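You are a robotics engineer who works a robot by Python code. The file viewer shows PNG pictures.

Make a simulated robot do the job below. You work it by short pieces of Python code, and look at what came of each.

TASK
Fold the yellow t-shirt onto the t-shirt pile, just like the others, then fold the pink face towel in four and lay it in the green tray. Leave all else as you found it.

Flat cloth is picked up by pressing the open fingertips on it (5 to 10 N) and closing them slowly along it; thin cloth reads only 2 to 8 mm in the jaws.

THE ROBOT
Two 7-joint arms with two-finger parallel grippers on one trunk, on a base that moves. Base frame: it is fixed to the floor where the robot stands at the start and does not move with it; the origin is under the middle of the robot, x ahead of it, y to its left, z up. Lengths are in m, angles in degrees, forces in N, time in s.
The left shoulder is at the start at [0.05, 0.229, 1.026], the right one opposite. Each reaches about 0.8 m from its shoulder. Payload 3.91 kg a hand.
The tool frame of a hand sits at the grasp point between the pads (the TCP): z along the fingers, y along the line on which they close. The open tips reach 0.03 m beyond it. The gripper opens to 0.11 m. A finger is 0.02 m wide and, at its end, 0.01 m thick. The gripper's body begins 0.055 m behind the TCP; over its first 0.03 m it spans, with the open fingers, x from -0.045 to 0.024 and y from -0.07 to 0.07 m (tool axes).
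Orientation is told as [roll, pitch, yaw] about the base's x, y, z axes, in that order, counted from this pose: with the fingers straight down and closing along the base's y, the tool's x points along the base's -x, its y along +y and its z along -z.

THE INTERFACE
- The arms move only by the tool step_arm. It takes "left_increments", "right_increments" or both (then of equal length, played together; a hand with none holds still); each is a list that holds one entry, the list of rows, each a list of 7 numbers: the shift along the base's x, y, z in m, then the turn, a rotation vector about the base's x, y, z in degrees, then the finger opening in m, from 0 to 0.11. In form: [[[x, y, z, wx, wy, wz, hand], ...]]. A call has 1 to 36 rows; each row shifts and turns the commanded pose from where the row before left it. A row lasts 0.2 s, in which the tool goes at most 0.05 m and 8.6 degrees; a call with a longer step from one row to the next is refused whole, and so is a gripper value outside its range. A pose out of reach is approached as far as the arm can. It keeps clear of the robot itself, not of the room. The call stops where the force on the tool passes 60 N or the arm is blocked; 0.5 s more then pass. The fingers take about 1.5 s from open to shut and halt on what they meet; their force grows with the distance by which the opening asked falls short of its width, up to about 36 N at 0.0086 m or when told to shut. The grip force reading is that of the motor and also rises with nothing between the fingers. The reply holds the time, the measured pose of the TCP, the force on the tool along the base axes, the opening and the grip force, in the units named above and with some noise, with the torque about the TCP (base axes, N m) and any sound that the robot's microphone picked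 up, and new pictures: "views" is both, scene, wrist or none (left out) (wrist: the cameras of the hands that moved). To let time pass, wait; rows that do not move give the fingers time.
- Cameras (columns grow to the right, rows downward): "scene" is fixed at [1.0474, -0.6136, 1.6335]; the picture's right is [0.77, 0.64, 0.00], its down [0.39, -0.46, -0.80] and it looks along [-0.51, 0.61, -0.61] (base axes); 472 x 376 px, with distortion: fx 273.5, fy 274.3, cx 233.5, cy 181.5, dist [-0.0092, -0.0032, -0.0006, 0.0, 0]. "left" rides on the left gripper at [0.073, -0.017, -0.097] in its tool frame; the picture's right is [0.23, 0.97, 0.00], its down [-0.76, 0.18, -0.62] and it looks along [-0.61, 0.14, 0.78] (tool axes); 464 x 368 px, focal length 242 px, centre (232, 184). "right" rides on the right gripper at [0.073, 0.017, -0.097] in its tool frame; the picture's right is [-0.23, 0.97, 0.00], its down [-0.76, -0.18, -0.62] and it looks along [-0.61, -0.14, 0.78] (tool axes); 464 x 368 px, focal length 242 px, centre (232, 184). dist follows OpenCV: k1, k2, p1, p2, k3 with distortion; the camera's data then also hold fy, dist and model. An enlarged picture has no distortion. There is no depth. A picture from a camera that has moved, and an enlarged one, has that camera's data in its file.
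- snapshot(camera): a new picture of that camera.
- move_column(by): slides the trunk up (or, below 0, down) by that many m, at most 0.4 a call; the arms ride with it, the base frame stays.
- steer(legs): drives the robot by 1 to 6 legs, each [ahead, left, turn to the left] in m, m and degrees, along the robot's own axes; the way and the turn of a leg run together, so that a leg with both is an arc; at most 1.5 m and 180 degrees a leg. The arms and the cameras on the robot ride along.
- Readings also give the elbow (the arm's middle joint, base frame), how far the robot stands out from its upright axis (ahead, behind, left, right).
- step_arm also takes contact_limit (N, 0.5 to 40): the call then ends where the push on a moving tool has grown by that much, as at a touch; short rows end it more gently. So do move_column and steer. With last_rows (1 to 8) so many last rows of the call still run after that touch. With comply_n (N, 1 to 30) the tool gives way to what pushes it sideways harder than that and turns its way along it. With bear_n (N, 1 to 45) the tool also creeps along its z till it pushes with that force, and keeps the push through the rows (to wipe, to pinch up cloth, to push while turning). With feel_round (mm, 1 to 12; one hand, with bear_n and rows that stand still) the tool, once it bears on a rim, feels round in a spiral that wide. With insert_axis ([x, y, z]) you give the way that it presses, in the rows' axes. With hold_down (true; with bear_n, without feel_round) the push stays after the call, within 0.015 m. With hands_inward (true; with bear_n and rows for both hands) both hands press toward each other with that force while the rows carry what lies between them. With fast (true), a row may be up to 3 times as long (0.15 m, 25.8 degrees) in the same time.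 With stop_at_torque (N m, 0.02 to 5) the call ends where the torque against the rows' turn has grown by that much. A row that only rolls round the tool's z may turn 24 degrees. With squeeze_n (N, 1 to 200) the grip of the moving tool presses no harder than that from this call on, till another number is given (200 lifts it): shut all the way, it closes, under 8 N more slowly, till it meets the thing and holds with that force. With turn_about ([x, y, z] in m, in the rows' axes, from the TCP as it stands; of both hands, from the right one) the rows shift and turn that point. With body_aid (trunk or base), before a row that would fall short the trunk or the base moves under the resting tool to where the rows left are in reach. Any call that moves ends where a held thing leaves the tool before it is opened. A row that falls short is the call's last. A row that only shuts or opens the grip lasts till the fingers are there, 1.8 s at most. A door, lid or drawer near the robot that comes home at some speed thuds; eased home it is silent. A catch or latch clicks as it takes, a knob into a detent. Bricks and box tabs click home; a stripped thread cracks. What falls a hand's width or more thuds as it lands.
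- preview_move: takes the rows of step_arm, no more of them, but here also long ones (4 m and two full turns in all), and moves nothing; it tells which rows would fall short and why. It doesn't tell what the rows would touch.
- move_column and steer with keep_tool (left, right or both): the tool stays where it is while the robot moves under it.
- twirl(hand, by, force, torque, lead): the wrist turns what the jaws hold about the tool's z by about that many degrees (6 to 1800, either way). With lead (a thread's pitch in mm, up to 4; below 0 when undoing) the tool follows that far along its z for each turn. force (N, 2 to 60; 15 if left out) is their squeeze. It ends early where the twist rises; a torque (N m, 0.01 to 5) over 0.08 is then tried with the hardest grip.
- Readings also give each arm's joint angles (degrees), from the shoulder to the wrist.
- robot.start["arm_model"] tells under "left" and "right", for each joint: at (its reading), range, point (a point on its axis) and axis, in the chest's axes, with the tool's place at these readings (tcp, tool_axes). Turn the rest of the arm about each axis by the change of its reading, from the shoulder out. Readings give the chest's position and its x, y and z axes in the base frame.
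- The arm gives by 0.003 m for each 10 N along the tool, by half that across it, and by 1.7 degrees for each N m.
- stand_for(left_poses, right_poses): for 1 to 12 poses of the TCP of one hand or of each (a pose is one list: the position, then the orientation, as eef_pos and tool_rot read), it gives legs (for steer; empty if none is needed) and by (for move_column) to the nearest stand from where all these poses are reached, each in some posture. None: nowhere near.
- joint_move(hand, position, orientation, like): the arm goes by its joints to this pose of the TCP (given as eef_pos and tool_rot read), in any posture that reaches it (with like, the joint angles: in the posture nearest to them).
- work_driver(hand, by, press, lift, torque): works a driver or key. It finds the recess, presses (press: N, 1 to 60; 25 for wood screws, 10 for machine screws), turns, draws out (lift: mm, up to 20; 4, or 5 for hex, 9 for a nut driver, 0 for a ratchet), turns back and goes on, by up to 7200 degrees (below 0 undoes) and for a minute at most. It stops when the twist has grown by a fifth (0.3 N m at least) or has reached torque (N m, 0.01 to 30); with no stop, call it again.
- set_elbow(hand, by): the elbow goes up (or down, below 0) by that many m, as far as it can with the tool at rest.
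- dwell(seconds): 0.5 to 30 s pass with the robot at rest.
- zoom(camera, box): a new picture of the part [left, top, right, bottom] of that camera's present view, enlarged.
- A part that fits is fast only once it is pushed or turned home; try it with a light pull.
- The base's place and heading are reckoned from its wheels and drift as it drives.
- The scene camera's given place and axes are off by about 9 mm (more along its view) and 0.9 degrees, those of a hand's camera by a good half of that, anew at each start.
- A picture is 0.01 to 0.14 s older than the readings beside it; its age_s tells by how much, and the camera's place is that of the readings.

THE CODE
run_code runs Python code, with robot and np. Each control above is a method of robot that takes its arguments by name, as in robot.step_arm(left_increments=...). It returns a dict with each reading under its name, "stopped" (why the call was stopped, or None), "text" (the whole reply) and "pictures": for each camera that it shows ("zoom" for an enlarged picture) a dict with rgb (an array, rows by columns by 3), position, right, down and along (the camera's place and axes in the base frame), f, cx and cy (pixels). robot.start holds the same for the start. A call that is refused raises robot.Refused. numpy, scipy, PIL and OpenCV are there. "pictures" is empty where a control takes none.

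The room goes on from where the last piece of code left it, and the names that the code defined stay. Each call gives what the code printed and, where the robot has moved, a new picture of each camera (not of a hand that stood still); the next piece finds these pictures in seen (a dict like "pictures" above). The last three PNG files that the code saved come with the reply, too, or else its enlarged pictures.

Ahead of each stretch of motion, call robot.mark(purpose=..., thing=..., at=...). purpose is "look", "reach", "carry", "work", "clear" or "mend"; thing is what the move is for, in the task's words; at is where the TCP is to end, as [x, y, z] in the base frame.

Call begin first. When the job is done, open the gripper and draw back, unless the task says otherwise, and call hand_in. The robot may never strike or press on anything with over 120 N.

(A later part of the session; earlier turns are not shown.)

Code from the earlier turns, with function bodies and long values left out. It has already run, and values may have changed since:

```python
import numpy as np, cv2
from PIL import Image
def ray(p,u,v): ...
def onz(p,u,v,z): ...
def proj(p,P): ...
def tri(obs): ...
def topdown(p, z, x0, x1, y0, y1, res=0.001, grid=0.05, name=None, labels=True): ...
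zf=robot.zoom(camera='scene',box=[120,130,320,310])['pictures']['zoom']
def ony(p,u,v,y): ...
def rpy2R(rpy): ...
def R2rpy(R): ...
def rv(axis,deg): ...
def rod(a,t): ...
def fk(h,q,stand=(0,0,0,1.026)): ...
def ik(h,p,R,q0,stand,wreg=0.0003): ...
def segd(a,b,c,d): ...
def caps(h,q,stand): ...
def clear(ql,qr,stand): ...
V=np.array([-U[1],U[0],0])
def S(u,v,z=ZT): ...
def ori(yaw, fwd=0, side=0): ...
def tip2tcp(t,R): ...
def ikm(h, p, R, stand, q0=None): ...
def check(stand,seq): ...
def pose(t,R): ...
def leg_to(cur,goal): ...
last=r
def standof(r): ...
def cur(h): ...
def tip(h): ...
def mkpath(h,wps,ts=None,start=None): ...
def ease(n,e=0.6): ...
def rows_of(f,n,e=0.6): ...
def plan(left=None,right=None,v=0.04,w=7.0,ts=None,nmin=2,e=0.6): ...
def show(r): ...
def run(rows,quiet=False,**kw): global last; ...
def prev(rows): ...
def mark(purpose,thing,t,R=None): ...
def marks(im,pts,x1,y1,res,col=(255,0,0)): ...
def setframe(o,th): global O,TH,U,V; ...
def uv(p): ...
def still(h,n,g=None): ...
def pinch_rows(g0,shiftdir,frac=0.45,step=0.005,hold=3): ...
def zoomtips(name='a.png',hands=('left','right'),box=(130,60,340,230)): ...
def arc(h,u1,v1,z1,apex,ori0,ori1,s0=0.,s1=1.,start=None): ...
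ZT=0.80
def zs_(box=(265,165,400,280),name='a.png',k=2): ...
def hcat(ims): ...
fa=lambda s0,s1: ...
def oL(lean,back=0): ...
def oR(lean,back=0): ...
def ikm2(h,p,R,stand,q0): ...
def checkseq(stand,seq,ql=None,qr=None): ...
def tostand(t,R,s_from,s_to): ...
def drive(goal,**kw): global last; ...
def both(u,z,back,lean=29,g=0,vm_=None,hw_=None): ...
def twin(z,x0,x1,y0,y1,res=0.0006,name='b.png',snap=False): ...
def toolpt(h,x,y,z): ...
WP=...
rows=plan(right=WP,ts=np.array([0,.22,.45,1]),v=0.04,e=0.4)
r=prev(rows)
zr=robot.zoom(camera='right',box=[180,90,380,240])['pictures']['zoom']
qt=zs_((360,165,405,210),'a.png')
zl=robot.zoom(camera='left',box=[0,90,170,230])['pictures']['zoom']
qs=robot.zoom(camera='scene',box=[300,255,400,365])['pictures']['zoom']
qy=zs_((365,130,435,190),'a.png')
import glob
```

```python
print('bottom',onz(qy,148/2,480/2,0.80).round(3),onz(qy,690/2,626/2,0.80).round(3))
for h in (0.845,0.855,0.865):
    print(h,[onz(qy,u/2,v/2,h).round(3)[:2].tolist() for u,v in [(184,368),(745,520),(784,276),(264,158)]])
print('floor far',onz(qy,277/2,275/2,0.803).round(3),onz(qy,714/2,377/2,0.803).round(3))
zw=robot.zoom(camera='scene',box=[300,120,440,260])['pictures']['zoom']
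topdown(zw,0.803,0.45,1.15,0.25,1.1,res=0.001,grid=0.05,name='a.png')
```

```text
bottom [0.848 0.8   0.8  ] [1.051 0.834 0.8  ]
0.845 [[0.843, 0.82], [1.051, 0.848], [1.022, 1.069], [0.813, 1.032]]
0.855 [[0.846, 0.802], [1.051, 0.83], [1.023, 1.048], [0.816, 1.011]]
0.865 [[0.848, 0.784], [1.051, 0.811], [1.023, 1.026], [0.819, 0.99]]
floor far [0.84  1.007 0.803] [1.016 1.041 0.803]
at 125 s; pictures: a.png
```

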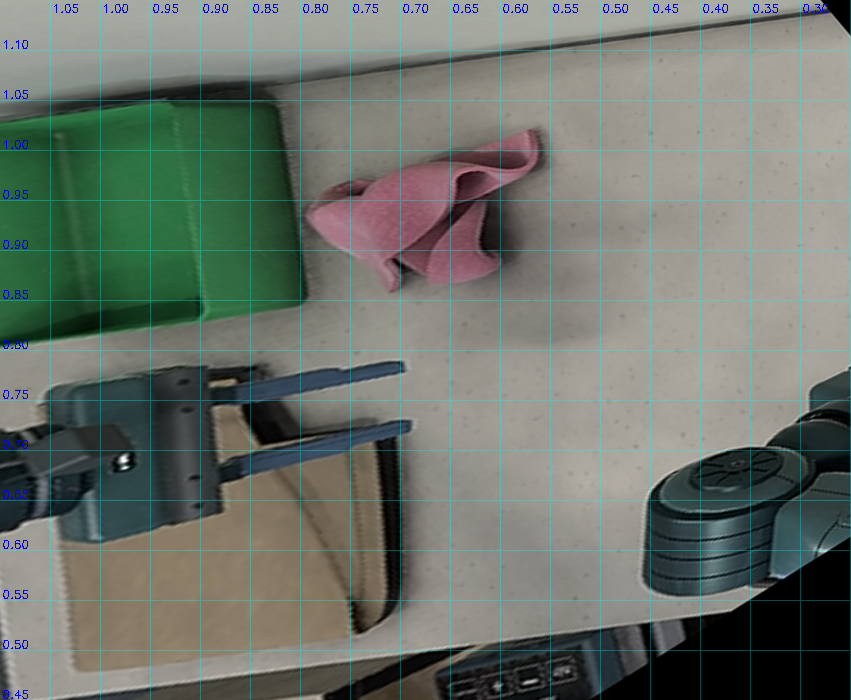

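```python
goal=(0.348,0.38,30.0)
A_=np.array([1.008,0.578,0.805]); B_=np.array([0.87,0.70,0.807])
setframe((0.72,0.46),24.0)
seq=[(B_,ori(115,-5,-10),A_,ori(10,8,8)),
     (S(.16,.125,ZT+.28),oL(20,-10),S(.16,-.125,ZT+.28),oR(10,-10)),
     (S(.0,.125,ZT+.28),oL(20,0),S(.0,-.125,ZT+.28),oR(10,0)),
     (S(.18,.125,ZT+.13),oL(20,10),S(.18,-.125,ZT+.13),oR(10,10)),
     (S(.02,.125,ZT+.02),oL(20,-30),S(.02,-.125,ZT+.02),oR(10,-30))]
checkseq(goal+(1.026,),seq,ql=np.array(last['left_joint angles']),qr=np.array(last['right_joint angles']))
```

```text
L [ 100.    5. -112.   55.  -73.   68.  -49.] 0.000 28 R [  92.   15.  -96.   42.  -85.   76. -133.] 0.000 38 clr 0.061 0.213 elb z 1.07 1.03
L [122.  13. -95.  60. -56.  86. -46.] 0.000 29 R [127.  45. -97.  78. -67. 100. -49.] 0.000 15 clr 0.135 0.217 elb z 1.19 1.16
L [129.  27. -92.  93. -45.  85. -25.] 0.000 30 R [ 153.   56. -116.  105.  -45.  100.  -35.] 0.000 15 clr 0.135 0.150 elb z 1.21 1.19
L [ 105.    4. -100.   42.  -51.   92.  -55.] 0.000 23 R [ 120.   37. -121.   67.  -50.   92.  -60.] 0.000 23 clr 0.135 0.203 elb z 1.10 1.14
L [  89.   35.  -95.  132. -125.   67.    2.] 0.000 12 R [ 127.   77. -134.  143. -115.   61.  -15.] 0.010 1 clr 0.138 0.095 elb z 1.02 1.06
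at 125 s; pictures: none, as the robot has not moved
```

```python
robot.mark(purpose='reach',thing='pink face towel',at=[0.87,0.70,0.90])
drive(goal)
RA=ori(10,8,8); RB=ori(112,-5,-10)
rows=plan(left=[(np.array([0.80,0.74,0.915]),ori(108,-10,-5),0.035),(B_+[-0.004,0,0.065],RB,0.032)],right=[(np.array([0.93,0.46,0.925]),ori(5,8,4),0.04),(A_+[0,-0.005,0.067],RA,0.032)],ts=np.array([0,.55,1]),v=0.04)
r=prev(rows)
```

```text
leg [0.104 0.271 8.569]
left tip [0.7101 0.8397 0.9299] rot [0.0, 15.3, 103.8] F [-0.1, 0.1, 0.1] open 0.0392 grip 0.2 q [112, 38, -106, 68, -58, 91, -77] elb [0.4, 0.87, 1.12]
right tip [0.8327 0.292  0.9504] rot [0.0, -9.8, -1.5] F [0.1, -0.2, 0.0] open 0.0461 grip 0.1 q [119, 70, -94, 121, -79, 103, -98] elb [0.74, 0.01, 1.09]
['clock: 128.5', 'chest position: [0.3479, 0.3726, 1.0262]', 'stops so far: 1']
(0.3479, 0.3726, 29.95453373455587, 1.0262)
rows 11 preview: every row is in reach
at 129 s; pictures: scene, right, left
```

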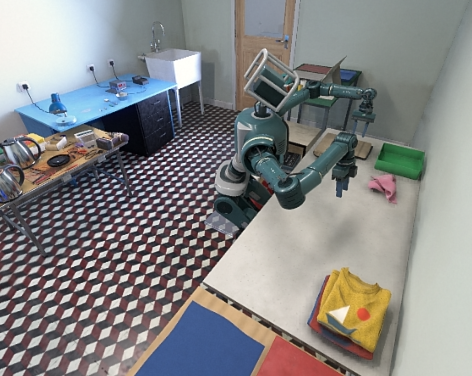

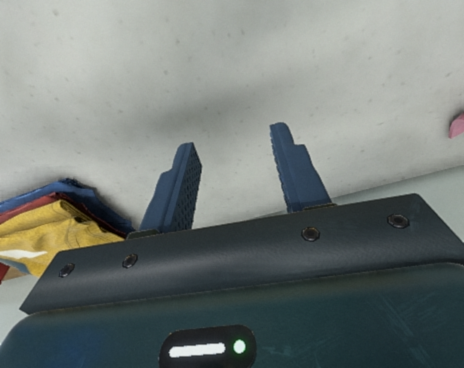

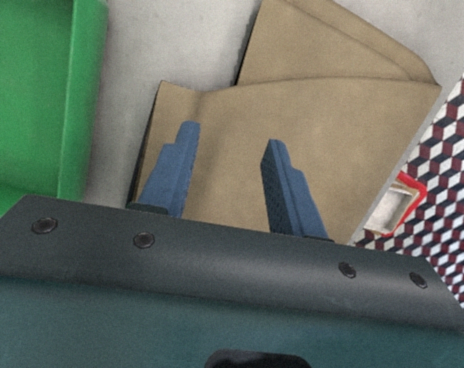

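```python
ptray=seen['left']
mark('reach','pink face towel',B_+[-0.004,0,0.065],RB)
run(rows,views='both')
pl,pr=twin(0.808,0.8,1.08,0.5,0.8,res=0.0005)
zoomtips('a.png',box=(100,0,370,230))
topdown(ptray,0.853,0.6,1.0,0.72,1.1,res=0.0006,grid=0.02,name='c.png')
```

```text
left tip [0.8663 0.7002 0.8718] rot [-9.9, 5.0, 111.0] F [-0.1, -0.3, -0.2] open 0.0335 grip 0.1 q [106, 6, -110, 54, -68, 74, -54] elb [0.53, 0.76, 1.1]
right tip [1.0079 0.5732 0.8713] rot [8.0, -8.1, 8.9] F [0.4, -0.3, 0.1] open 0.0331 grip 0.2 q [97, 14, -94, 39, -84, 83, -134] elb [0.8, 0.3, 1.06]
['clock: 131.2', "left joints allow a turn about the tool's z of: [120.0, -240.0]", "right joints allow a turn about the tool's z of: [310.0, -30.0]", 'chest position: [0.3479, 0.373, 1.0255]', 'stops so far: 1']
at 131 s; pictures: scene, right, left, b.png, a.png, c.png
```

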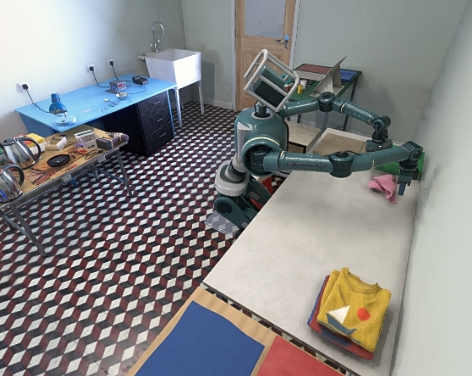

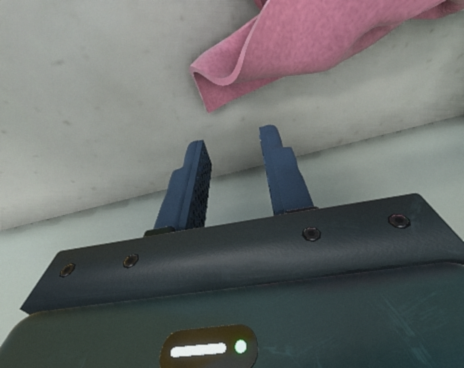

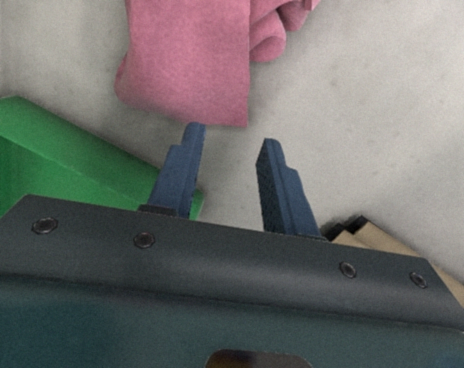

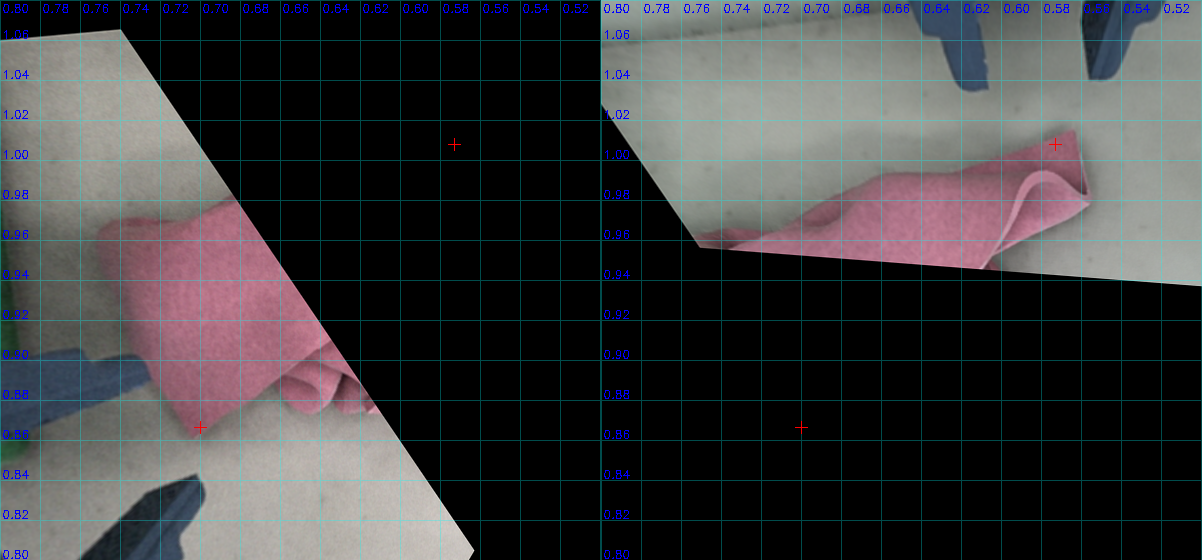

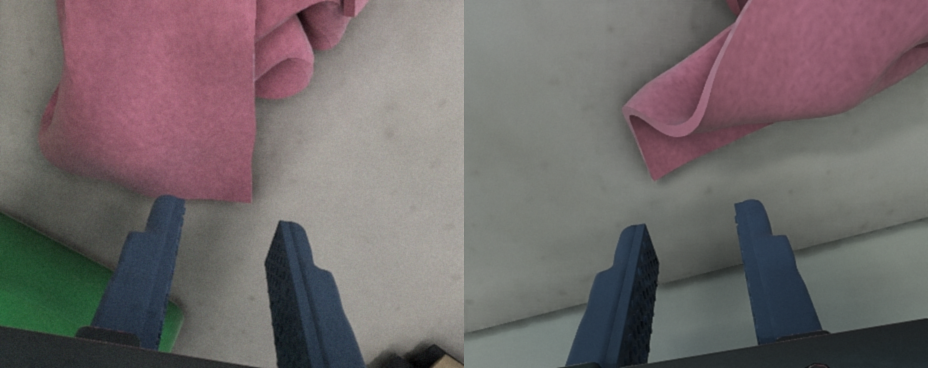

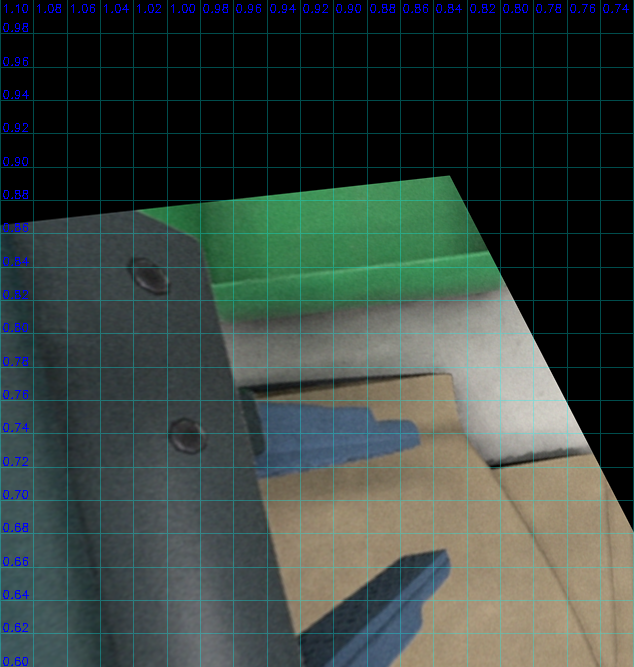

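```python
RA=ori(15,4,3); RB=ori(120,-3,-3)
pA=np.array([1.002,0.573,0.811]); pB=np.array([0.876,0.702,0.8095])
rows=plan(left=[(pB+[0,0,0.025],RB,0.033),(pB,RB,0.033)],right=[(pA+[0.004,0,0.028],RA,0.033),(pA,RA,0.033)],ts=np.array([0,.55,1]),v=0.014)
r=prev(rows)
if 'every row' in r['text']:
    mark('reach','pink face towel',pB,RB)
    run(rows,contact_limit=6,views='none')
    run({'left':still('left',4),'right':still('right',4)},bear_n=7,views='both')
    zoomtips('a.png',box=(100,0,370,230))
```

```text
rows 7 preview: every row is in reach
left tip [0.8757 0.7024 0.8097] rot [-3.1, 2.7, 120.0] F [0.1, -0.1, 0.3] open 0.0335 grip 0.1 q [97, -3, -112, 36, -67, 79, -54] elb [0.56, 0.72, 1.06]
right tip [1.0018 0.5723 0.8113] rot [3.1, -4.1, 14.6] F [0.0, -0.2, 0.0] open 0.0331 grip 0.0 q [92, 7, -96, 28, -84, 84, -144] elb [0.78, 0.34, 1.03]
['clock: 134.3', "left joints allow a turn about the tool's z of: [120.0, -230.0]", "right joints allow a turn about the tool's z of: [320.0, -20.0]", 'chest position: [0.3479, 0.373, 1.0255]', 'stops so far: 1']
left tip [0.8764 0.7024 0.8021] rot [-3.3, 3.1, 120.0] F [-0.5, 0.2, 3.8] open 0.0331 grip 0.1 q [96, -3, -112, 35, -67, 78, -54] elb [0.56, 0.72, 1.05]
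right tip [1.0021 0.5732 0.806 ] rot [3.4, -4.2, 14.5] F [0.4, -0.7, 5.7] open 0.0331 grip 0.1 q [91, 7, -96, 27, -84, 83, -144] elb [0.78, 0.34, 1.03]
['clock: 136.0', "left joints allow a turn about the tool's z of: [120.0, -230.0]", "right joints allow a turn about the tool's z of: [320.0, -20.0]", 'chest position: [0.3471, 0.3727, 1.0254]', 'stops so far: 1']
at 136 s; pictures: scene, right, left, a.png
```

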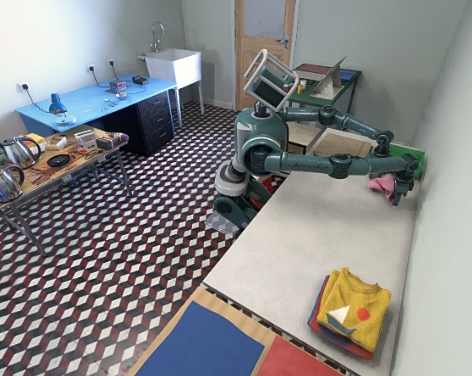

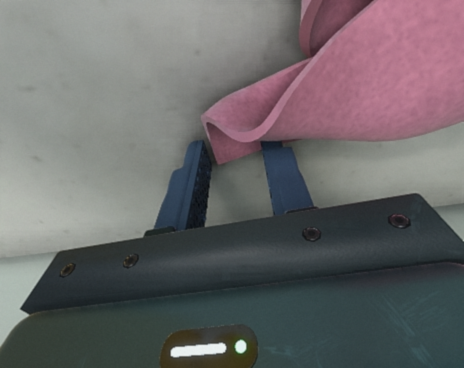

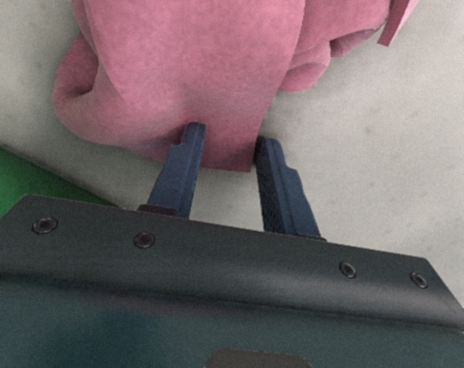

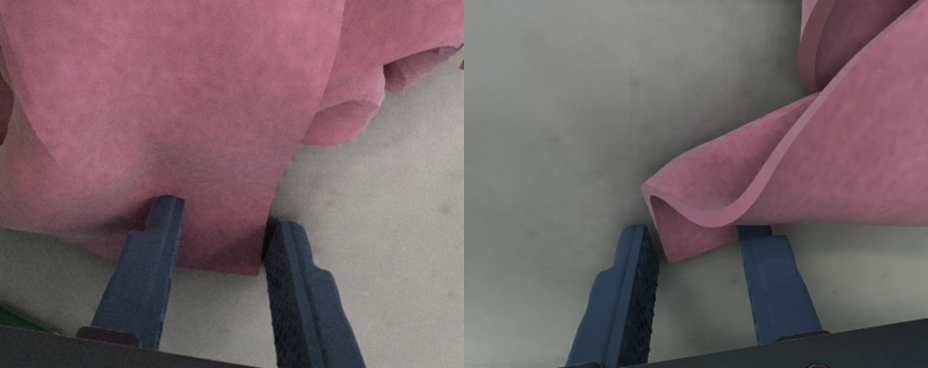

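```python
def dirv(a): return np.array([np.cos(np.radians(a)),np.sin(np.radians(a)),0])
mark('work','pink face towel',pB+0.01*dirv(30),RB)
rl=still('left',2)+pinch_rows(0.033,dirv(30),frac=0.3,step=0.0066); rr=still('right',2)+pinch_rows(0.033,dirv(105),frac=0.3,step=0.0066)
run({'left':rl,'right':rr},bear_n=7,views='both')
zoomtips('a.png',box=(130,40,340,220))
```

```text
left tip [0.885  0.707  0.8019] rot [-3.4, 3.0, 119.9] F [-1.4, -0.8, 7.2] open 0.004 grip 32.2 q [94, -7, -112, 26, -67, 80, -59] elb [0.57, 0.7, 1.04]
right tip [0.9999 0.5829 0.8062] rot [3.4, -3.9, 14.6] F [0.6, -2.1, 7.1] open 0.0083 grip 4.6 q [91, 2, -95, 19, -84, 84, -148] elb [0.77, 0.36, 1.03]
['clock: 138.4', "left joints allow a turn about the tool's z of: [110.0, -230.0]", "right joints allow a turn about the tool's z of: [320.0, -20.0]", 'chest position: [0.3467, 0.3724, 1.0254]', 'stops so far: 1']
at 138 s; pictures: scene, right, left, a.png
```

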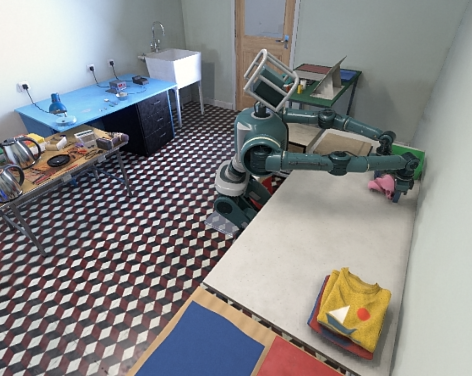

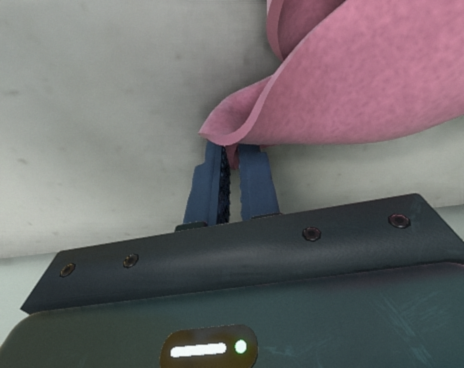

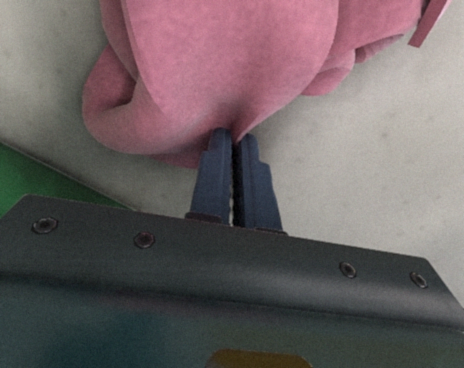

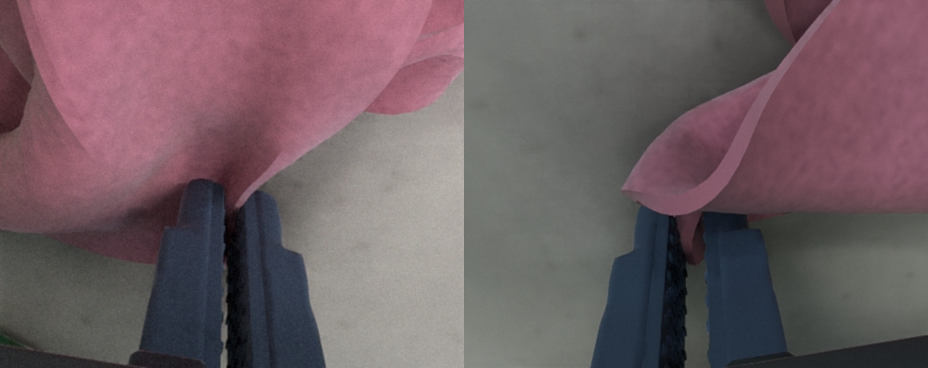

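```python
setframe((0.72,0.46),24.0)
WL=[(np.array([0.865,0.695,0.87]),ori(118,-6,-8),0),(np.array([0.82,0.655,0.99]),oL(10,-8),0),(S(.10,.108,ZT+.29),oL(12,-5),0)]
WR=[(np.array([0.985,0.56,0.87]),ori(5,6,8),0),(np.array([0.93,0.48,0.99]),ori(-35,2,6),0),(S(.10,-.108,ZT+.29),oR(0,-5),0)]
rows=plan(left=WL,right=WR,ts=np.array([0,.25,.65,1]),v=0.03,w=7.5,e=0.5)
r=prev(rows)
if 'every row' in r['text']:
    mark('work','pink face towel',WL[-1][0],WL[-1][1])
    run(rows,views='both')
    q=zs_((300,115,410,225))
```

```text
rows 17 preview: every row is in reach
left tip [0.7674 0.5996 1.0856] rot [-4.8, 11.9, 113.1] F [-0.2, 0.7, -0.5] open 0.004 grip 32.7 q [127, 11, -96, 66, -53, 93, -38] elb [0.47, 0.75, 1.21]
right tip [0.8551 0.402  1.0856] rot [4.7, -0.1, -65.8] F [0.2, 0.1, -0.6] open 0.004 grip 28.4 q [135, 41, -103, 85, -61, 106, -39] elb [0.76, 0.13, 1.2]
['clock: 142.3', "left joints allow a turn about the tool's z of: [140.0, -230.0]", "right joints allow a turn about the tool's z of: [230.0, -130.0]", 'chest position: [0.3481, 0.3733, 1.026]', 'stops so far: 1']
at 142 s; pictures: scene, right, left, a.png
```

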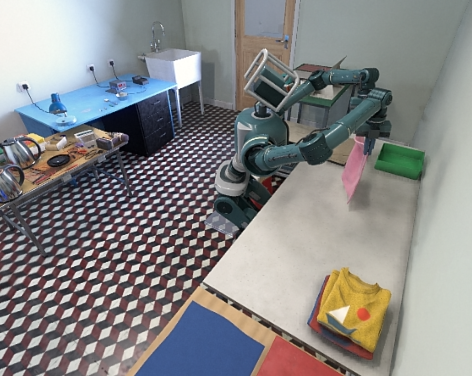

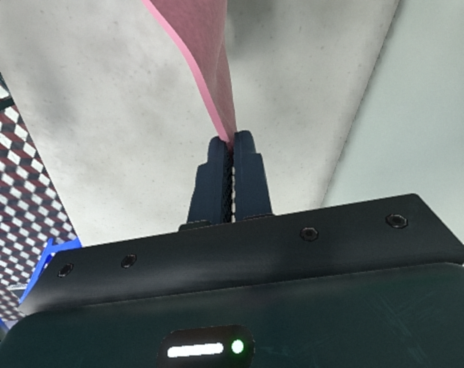

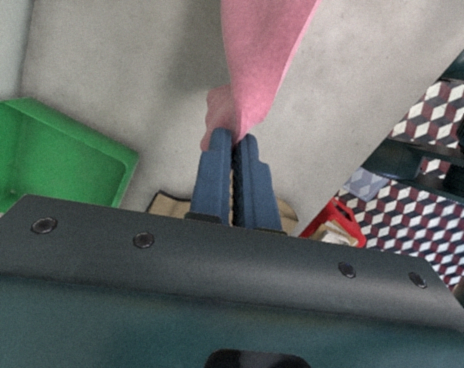

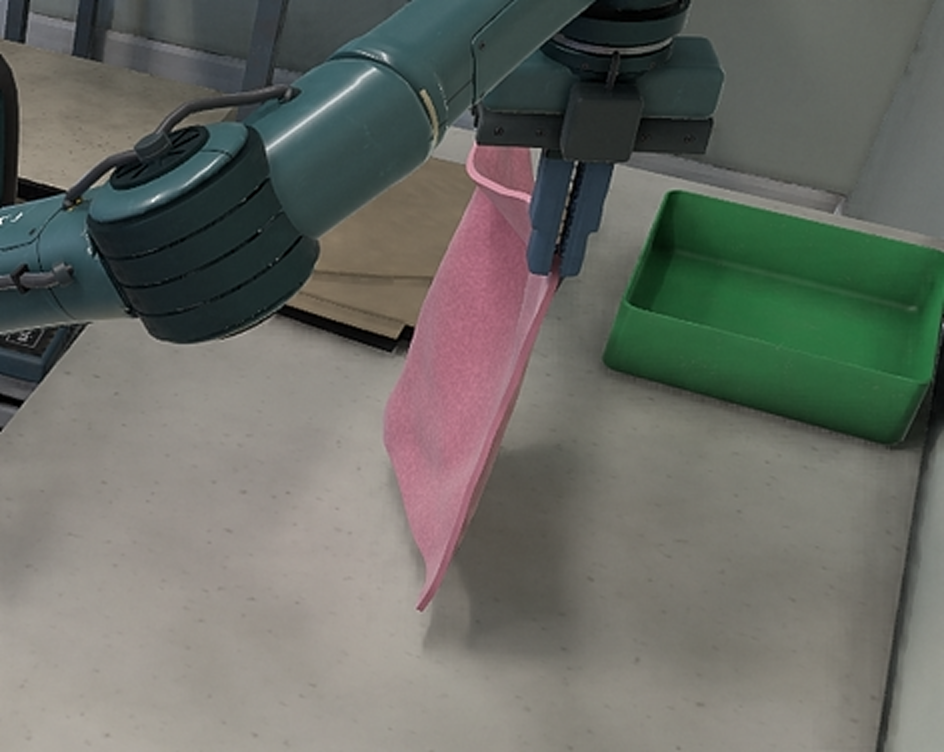

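```python
def onplane(p,u,v,P0,n):
    o,d=ray(p,u,v); return o+d*((np.array(P0)-o)@n)/(d@n)
tr=tip('right'); tl=tip('left')
for dv in (-0.015,-0.025):
    P=onplane(q,422/2,608/2,tr+dv*V,V); print('bottom right',P.round(3),uv(P))
P=onplane(q,555/2,275/2,tr-0.008*V,V); print('tip seen',P.round(3),tr)
for z in (1.07,1.08,1.09):
    print(z,[uv(onz(q,u/2,v/2,z)).round(3).tolist() for u,v in [(530,200),(490,185),(470,165),(476,146)]])
zoomtips('b.png',box=(130,0,340,200))
```

```text
bottom right [0.858 0.387 0.834] [ 0.0962 -0.123 ]
bottom right [0.86  0.377 0.842] [ 0.0938 -0.133 ]
tip seen [0.865 0.398 1.08 ] [0.85506352 0.40196006 1.08560092]
1.07 [[0.106, -0.01], [0.084, 0.002], [0.074, 0.026], [0.079, 0.053]]
1.08 [[0.102, -0.03], [0.08, -0.017], [0.07, 0.006], [0.075, 0.033]]
1.09 [[0.097, -0.05], [0.076, -0.037], [0.066, -0.015], [0.071, 0.012]]
at 145 s; pictures: b.png
```

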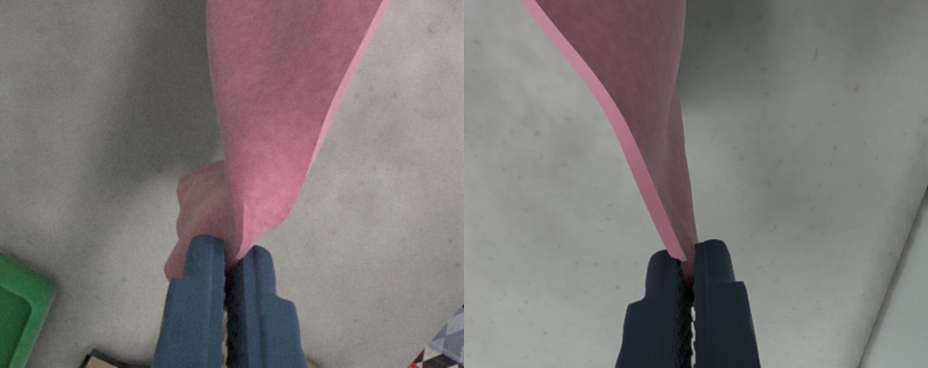

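```python
vm=0.025; hw=0.1135
def tw(u,z,back,g=0,ll=16,lr=4): return (S(u,vm+hw,z),oL(ll,back),g),(S(u,vm-hw,z),oR(lr,back),g)
W=[tw(.02,ZT+.275,0,ll=13,lr=0),tw(.03,ZT+.238,6,ll=14,lr=0),tw(.11,ZT+.205,10),tw(.20,ZT+.135,4,ll=18)]
rows=plan(left=[w[0] for w in W],right=[w[1] for w in W],v=0.022,e=0.4)
r=prev(rows)
st=standof(last)
checkseq(st,[(w[0][0],w[0][1],w[1][0],w[1][1]) for w in W+[tw(.055,ZT+.02,-28)]],ql=np.array(last['left_joint angles']),qr=np.array(last['right_joint angles']))
if 'every row' in r['text']:
    mark('work','pink face towel',W[-1][0][0],W[-1][0][1])
    run(rows,views='both')
    q=zs_((300,140,410,240))
    topdown(q,ZT+0.004,0.6,1.0,0.3,0.75,res=0.0006,grid=0.02,name='c.png')
```

```text
rows 22 preview: every row is in reach
L [130.  23. -95.  88. -47.  91. -29.] 0.000 24 R [ 148.   42. -116.  100.  -47.  100.  -32.] 0.000 15 clr 0.072 0.173 elb z 1.21 1.23
L [125.  23. -97.  86. -46.  90. -30.] 0.000 25 R [ 143.   41. -118.   99.  -46.   99.  -34.] 0.000 16 clr 0.075 0.185 elb z 1.19 1.22
L [116.  14. -99.  63. -48.  95. -43.] 0.000 20 R [ 131.   36. -119.   80.  -48.   98.  -46.] 0.000 17 clr 0.088 0.225 elb z 1.16 1.19
L [ 106.    5. -102.   42.  -54.   89.  -58.] 0.000 26 R [ 120.   29. -121.   66.  -55.   89.  -55.] 0.000 26 clr 0.093 0.205 elb z 1.11 1.16
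L [  94.   35.  -99.  124. -118.   64.   -3.] 0.000 20 R [ 113.   59. -118.  138. -117.   70.   -1.] 0.000 6 clr 0.088 0.135 elb z 1.04 1.09
left tip [0.8468 0.6676 0.9336] rot [4.2, 17.7, 115.1] F [0.2, -0.1, -0.4] open 0.004 grip 32.2 q [106, 4, -100, 42, -56, 90, -58] elb [0.54, 0.75, 1.11]
right tip [0.9379 0.4612 0.9344] rot [-4.1, 4.0, -66.5] F [-0.3, -0.2, 0.1] open 0.004 grip 28.4 q [113, 32, -108, 66, -64, 94, -52] elb [0.8, 0.2, 1.13]
['clock: 151.3', "left joints allow a turn about the tool's z of: [110.0, -240.0]", "right joints allow a turn about the tool's z of: [230.0, -120.0]", 'chest position: [0.3482, 0.373, 1.0267]', 'stops so far: 1']
at 151 s; pictures: scene, right, left, a.png, c.png
```

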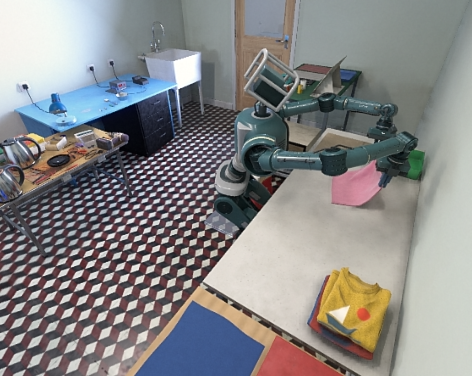

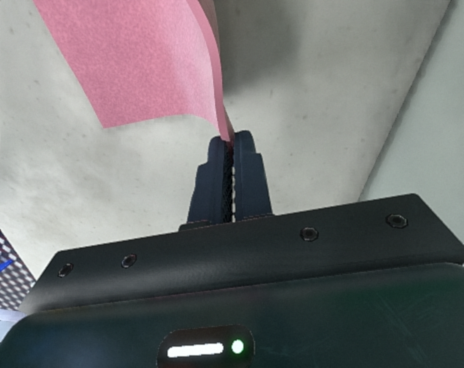

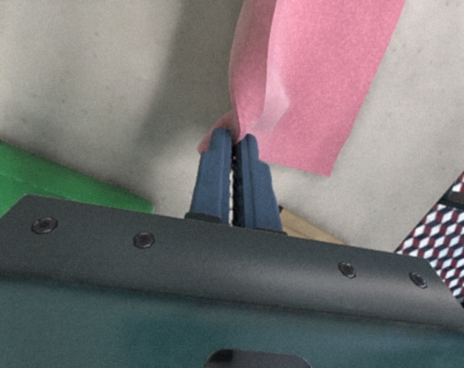

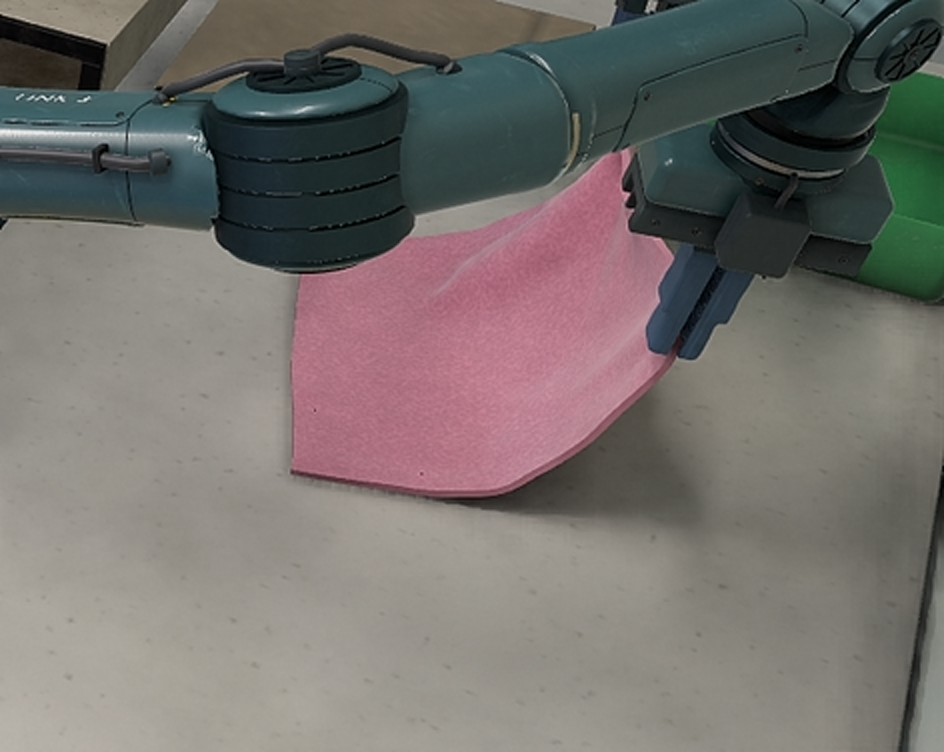

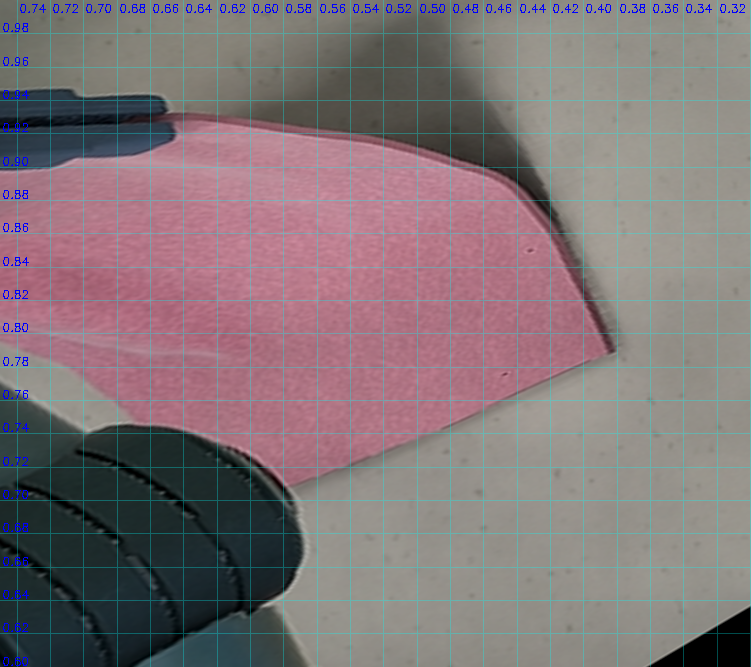

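```python
pl=last['pictures']['left'];pr=last['pictures']['right']
cl=uv(onz(pl,330,177,ZT+.003)); cr=uv(onz(pr,104,128,ZT+.006)); print(cl,cr,uv(tip('left')),uv(tip('right')))
print('scene',uv(onz(q,293/2,472/2,ZT+.004)))
def tw2(d,z,back,g=0,dv=0): return (S(cl[0]+d,vm+hw+dv,z),oL(17,back),g),(S(cr[0]+d,vm-hw+dv,z),oR(4,back),g)
dv=(cl[1]+cr[1])/2-vm; print('dv',dv)
W=[tw2(.122,ZT+.118,-8,dv=dv*.4),tw2(.072,ZT+.083,-20,dv=dv*.8),tw2(.035,ZT+.048,-30,dv=dv)]
rows=plan(left=[w[0] for w in W],right=[w[1] for w in W],v=0.018,e=0.5)
r=prev(rows)
```

```text
[0.0422 0.1782] [ 0.0297 -0.0932] [0.2003 0.1381] [ 0.1995 -0.0876]
scene [ 0.0332 -0.0989]
dv 0.017499999999999995
rows 13 preview: every row is in reach
at 151 s; pictures: scene
```

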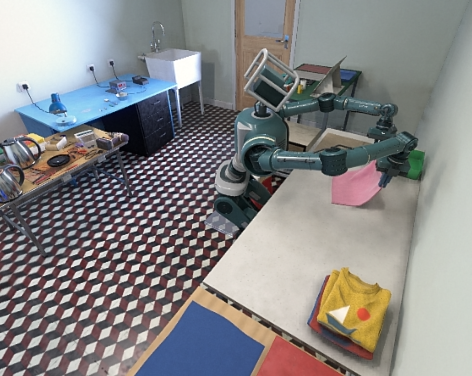

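```python
a=robot.zoom(camera='left',box=[160,0,340,200])['pictures']['zoom']; b=robot.zoom(camera='right',box=[140,0,320,200])['pictures']['zoom']
Image.fromarray(cv2.resize(hcat([a['rgb'],b['rgb']]),None,fx=1.4,fy=1.4,interpolation=cv2.INTER_CUBIC)).save('b.png')
for z in (0.935,0.945):
    print(z,[uv(onz(pl,u,v,z)).round(3).tolist() for u,v in [(250,130),(267,105),(268,50),(277,0)]],[uv(onz(pr,u,v,z)).round(3).tolist() for u,v in [(228,135),(220,100),(213,50),(192,0)]])
q2=zs_((355,150,400,200),'a.png')
```

```text
0.935 [[0.193, 0.124], [0.186, 0.109], [0.193, 0.082], [0.195, 0.06]] [[0.2, -0.077], [0.2, -0.057], [0.203, -0.033], [0.2, -0.013]]
0.945 [[0.195, 0.123], [0.189, 0.109], [0.196, 0.084], [0.197, 0.063]] [[0.202, -0.073], [0.202, -0.054], [0.205, -0.033], [0.202, -0.014]]
at 151 s; pictures: b.png, a.png
```

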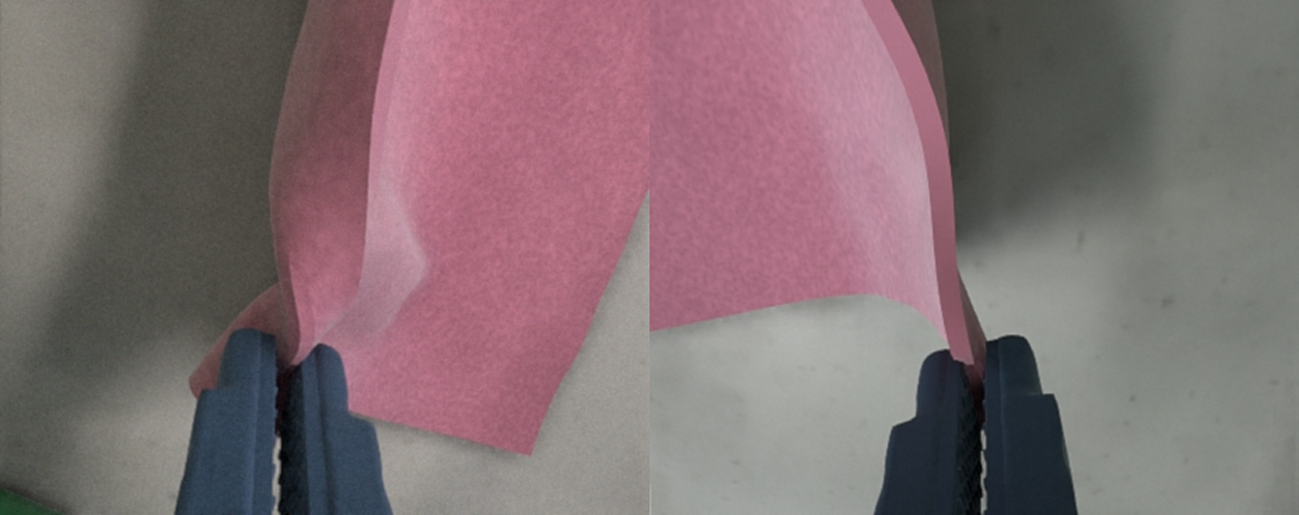

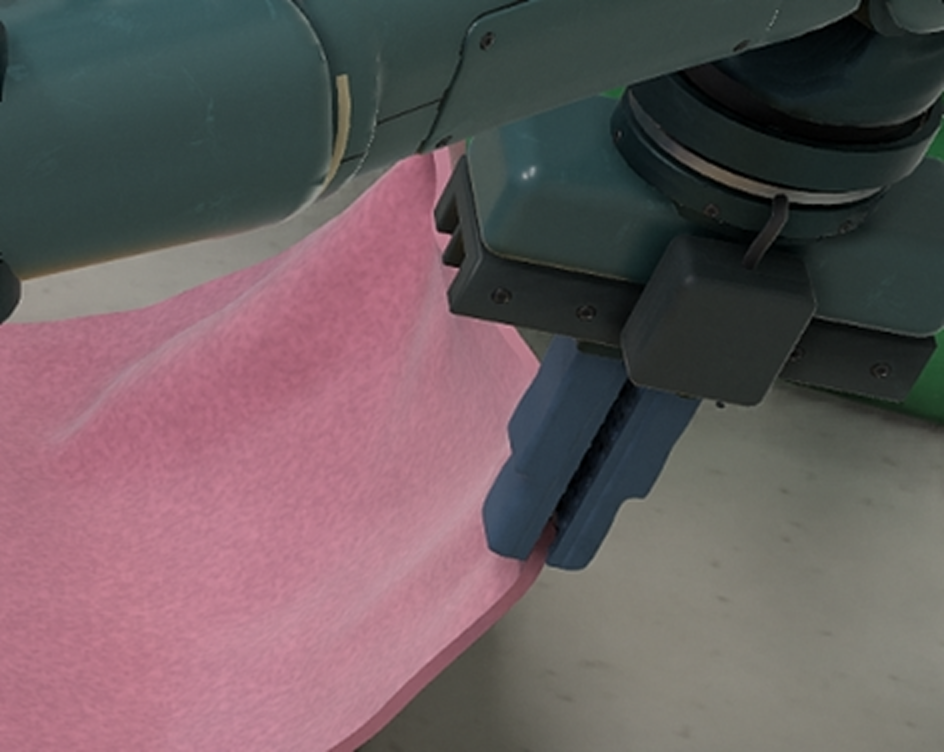

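```python
def tw2(d,z,back,g=0,k=1.): return (S(cl[0]-0.002+d,0.138+k*0.012,z),oL(17,back),g),(S(cr[0]+0.002+d,-0.0876+k*0.006,z),oR(4,back),g)
W=[tw2(.122,ZT+.118,-8,k=.4),tw2(.072,ZT+.083,-20,k=.8),tw2(.035,ZT+.048,-30)]
rows=plan(left=[w[0] for w in W],right=[w[1] for w in W],v=0.018,e=0.5)
r=prev(rows)
if 'every row' in r['text']:
    mark('work','pink face towel',tw2(.012,ZT+.018,-30)[0][0],oL(17,-30))
    run(rows,views='both')
    q=zs_((310,160,390,230))
    twin(ZT+.006,0.62,0.94,0.34,0.74,res=0.0007)
```

```text
rows 13 preview: every row is in reach
left tip [0.7274 0.6274 0.8493] rot [-31.2, 14.9, 105.2] F [-0.5, -0.3, -0.9] open 0.004 grip 32.0 q [117, 32, -118, 122, -109, 46, -1] elb [0.42, 0.85, 1.14]
right tip [0.8142 0.4123 0.8481] rot [30.0, 3.4, -63.8] F [0.3, -0.3, 0.1] open 0.004 grip 28.3 q [118, 57, -118, 136, -113, 70, -2] elb [0.78, 0.07, 1.1]
['clock: 154.4', "left joints allow a turn about the tool's z of: [190.0, -220.0]", "right joints allow a turn about the tool's z of: [180.0, -180.0]", 'chest position: [0.3482, 0.3731, 1.0265]', 'stops so far: 1']
at 155 s; pictures: scene, right, left, a.png, b.png
```

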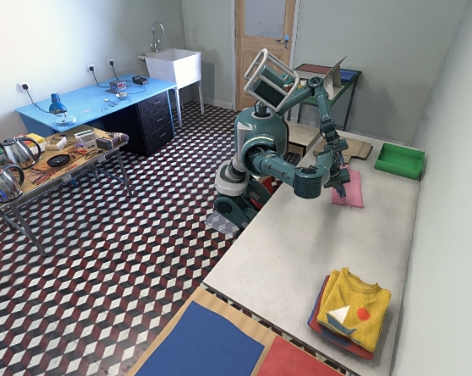

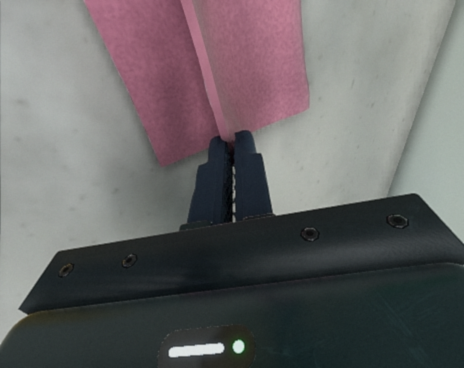

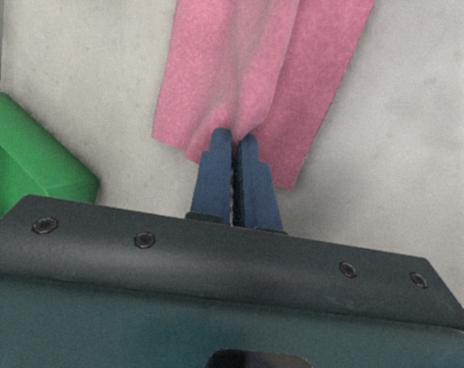

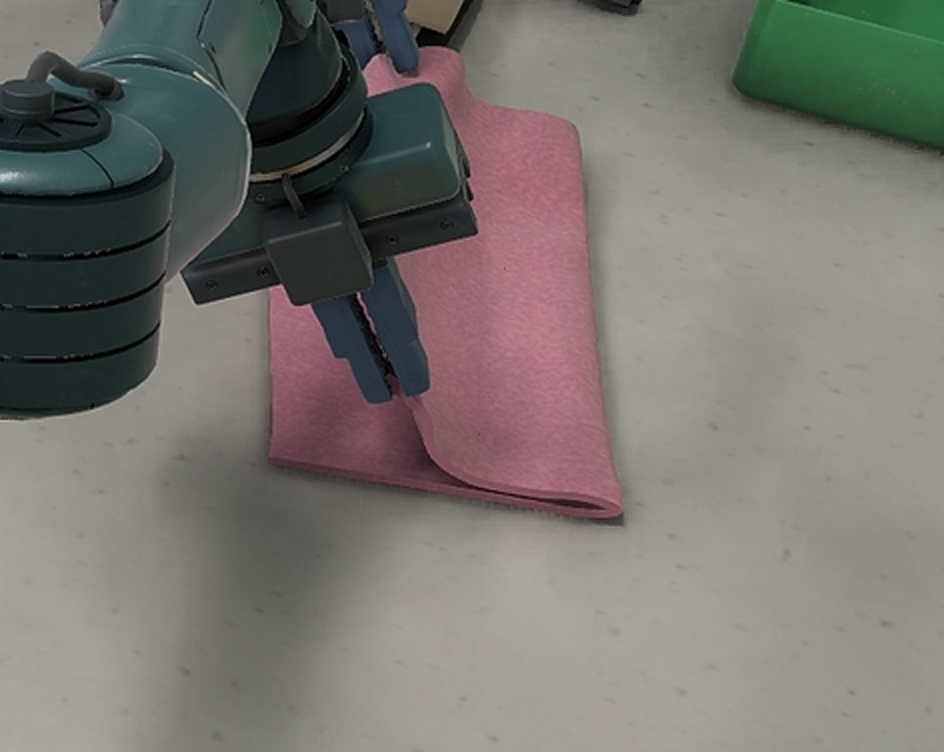

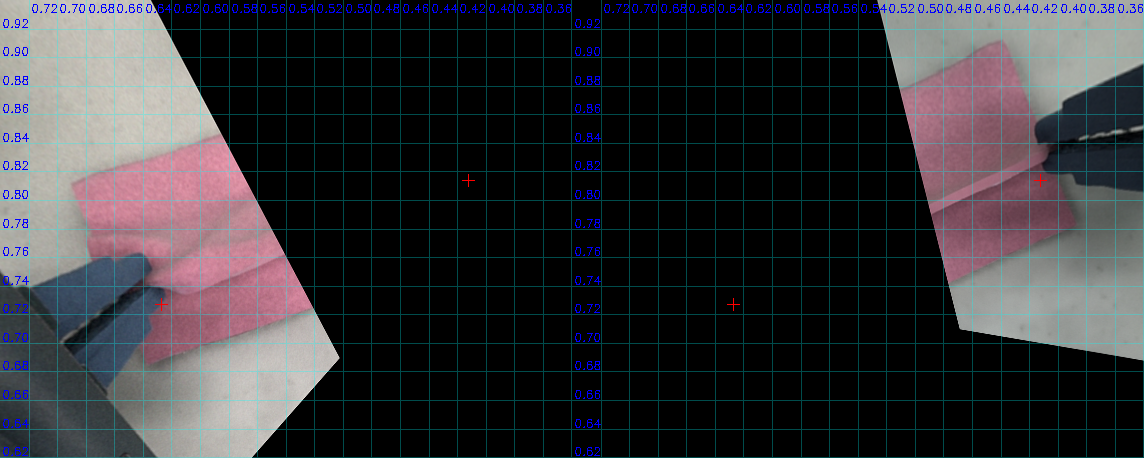

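```python
W=[tw2(.016,ZT+.034,-31),tw2(.001,ZT+.019,-31)]
rows=plan(left=[w[0] for w in W],right=[w[1] for w in W],v=0.012,e=0.5)
r=prev(rows)
if 'every row' in r['text']:
    run(rows,views='both')
    q=zs_((310,160,390,230))
    zoomtips('b.png',box=(100,0,370,230))
```

```text
rows 5 preview: every row is in reach
left tip [0.6972 0.6139 0.8192] rot [-32.3, 14.5, 104.9] F [-0.6, 0.4, -0.7] open 0.004 grip 31.9 q [114, 33, -120, 129, -122, 49, 11] elb [0.42, 0.86, 1.12]
right tip [0.7835 0.3991 0.8193] rot [30.9, 3.7, -63.7] F [0.3, 0.0, 0.0] open 0.004 grip 28.0 q [115, 58, -122, 144, -123, 71, 7] elb [0.78, 0.06, 1.09]
['clock: 156.0', "left joints allow a turn about the tool's z of: [220.0, -230.0]", "right joints allow a turn about the tool's z of: [170.0, -190.0]", 'chest position: [0.3479, 0.3731, 1.0259]', 'stops so far: 1']
at 156 s; pictures: scene, right, left, a.png, b.png
```

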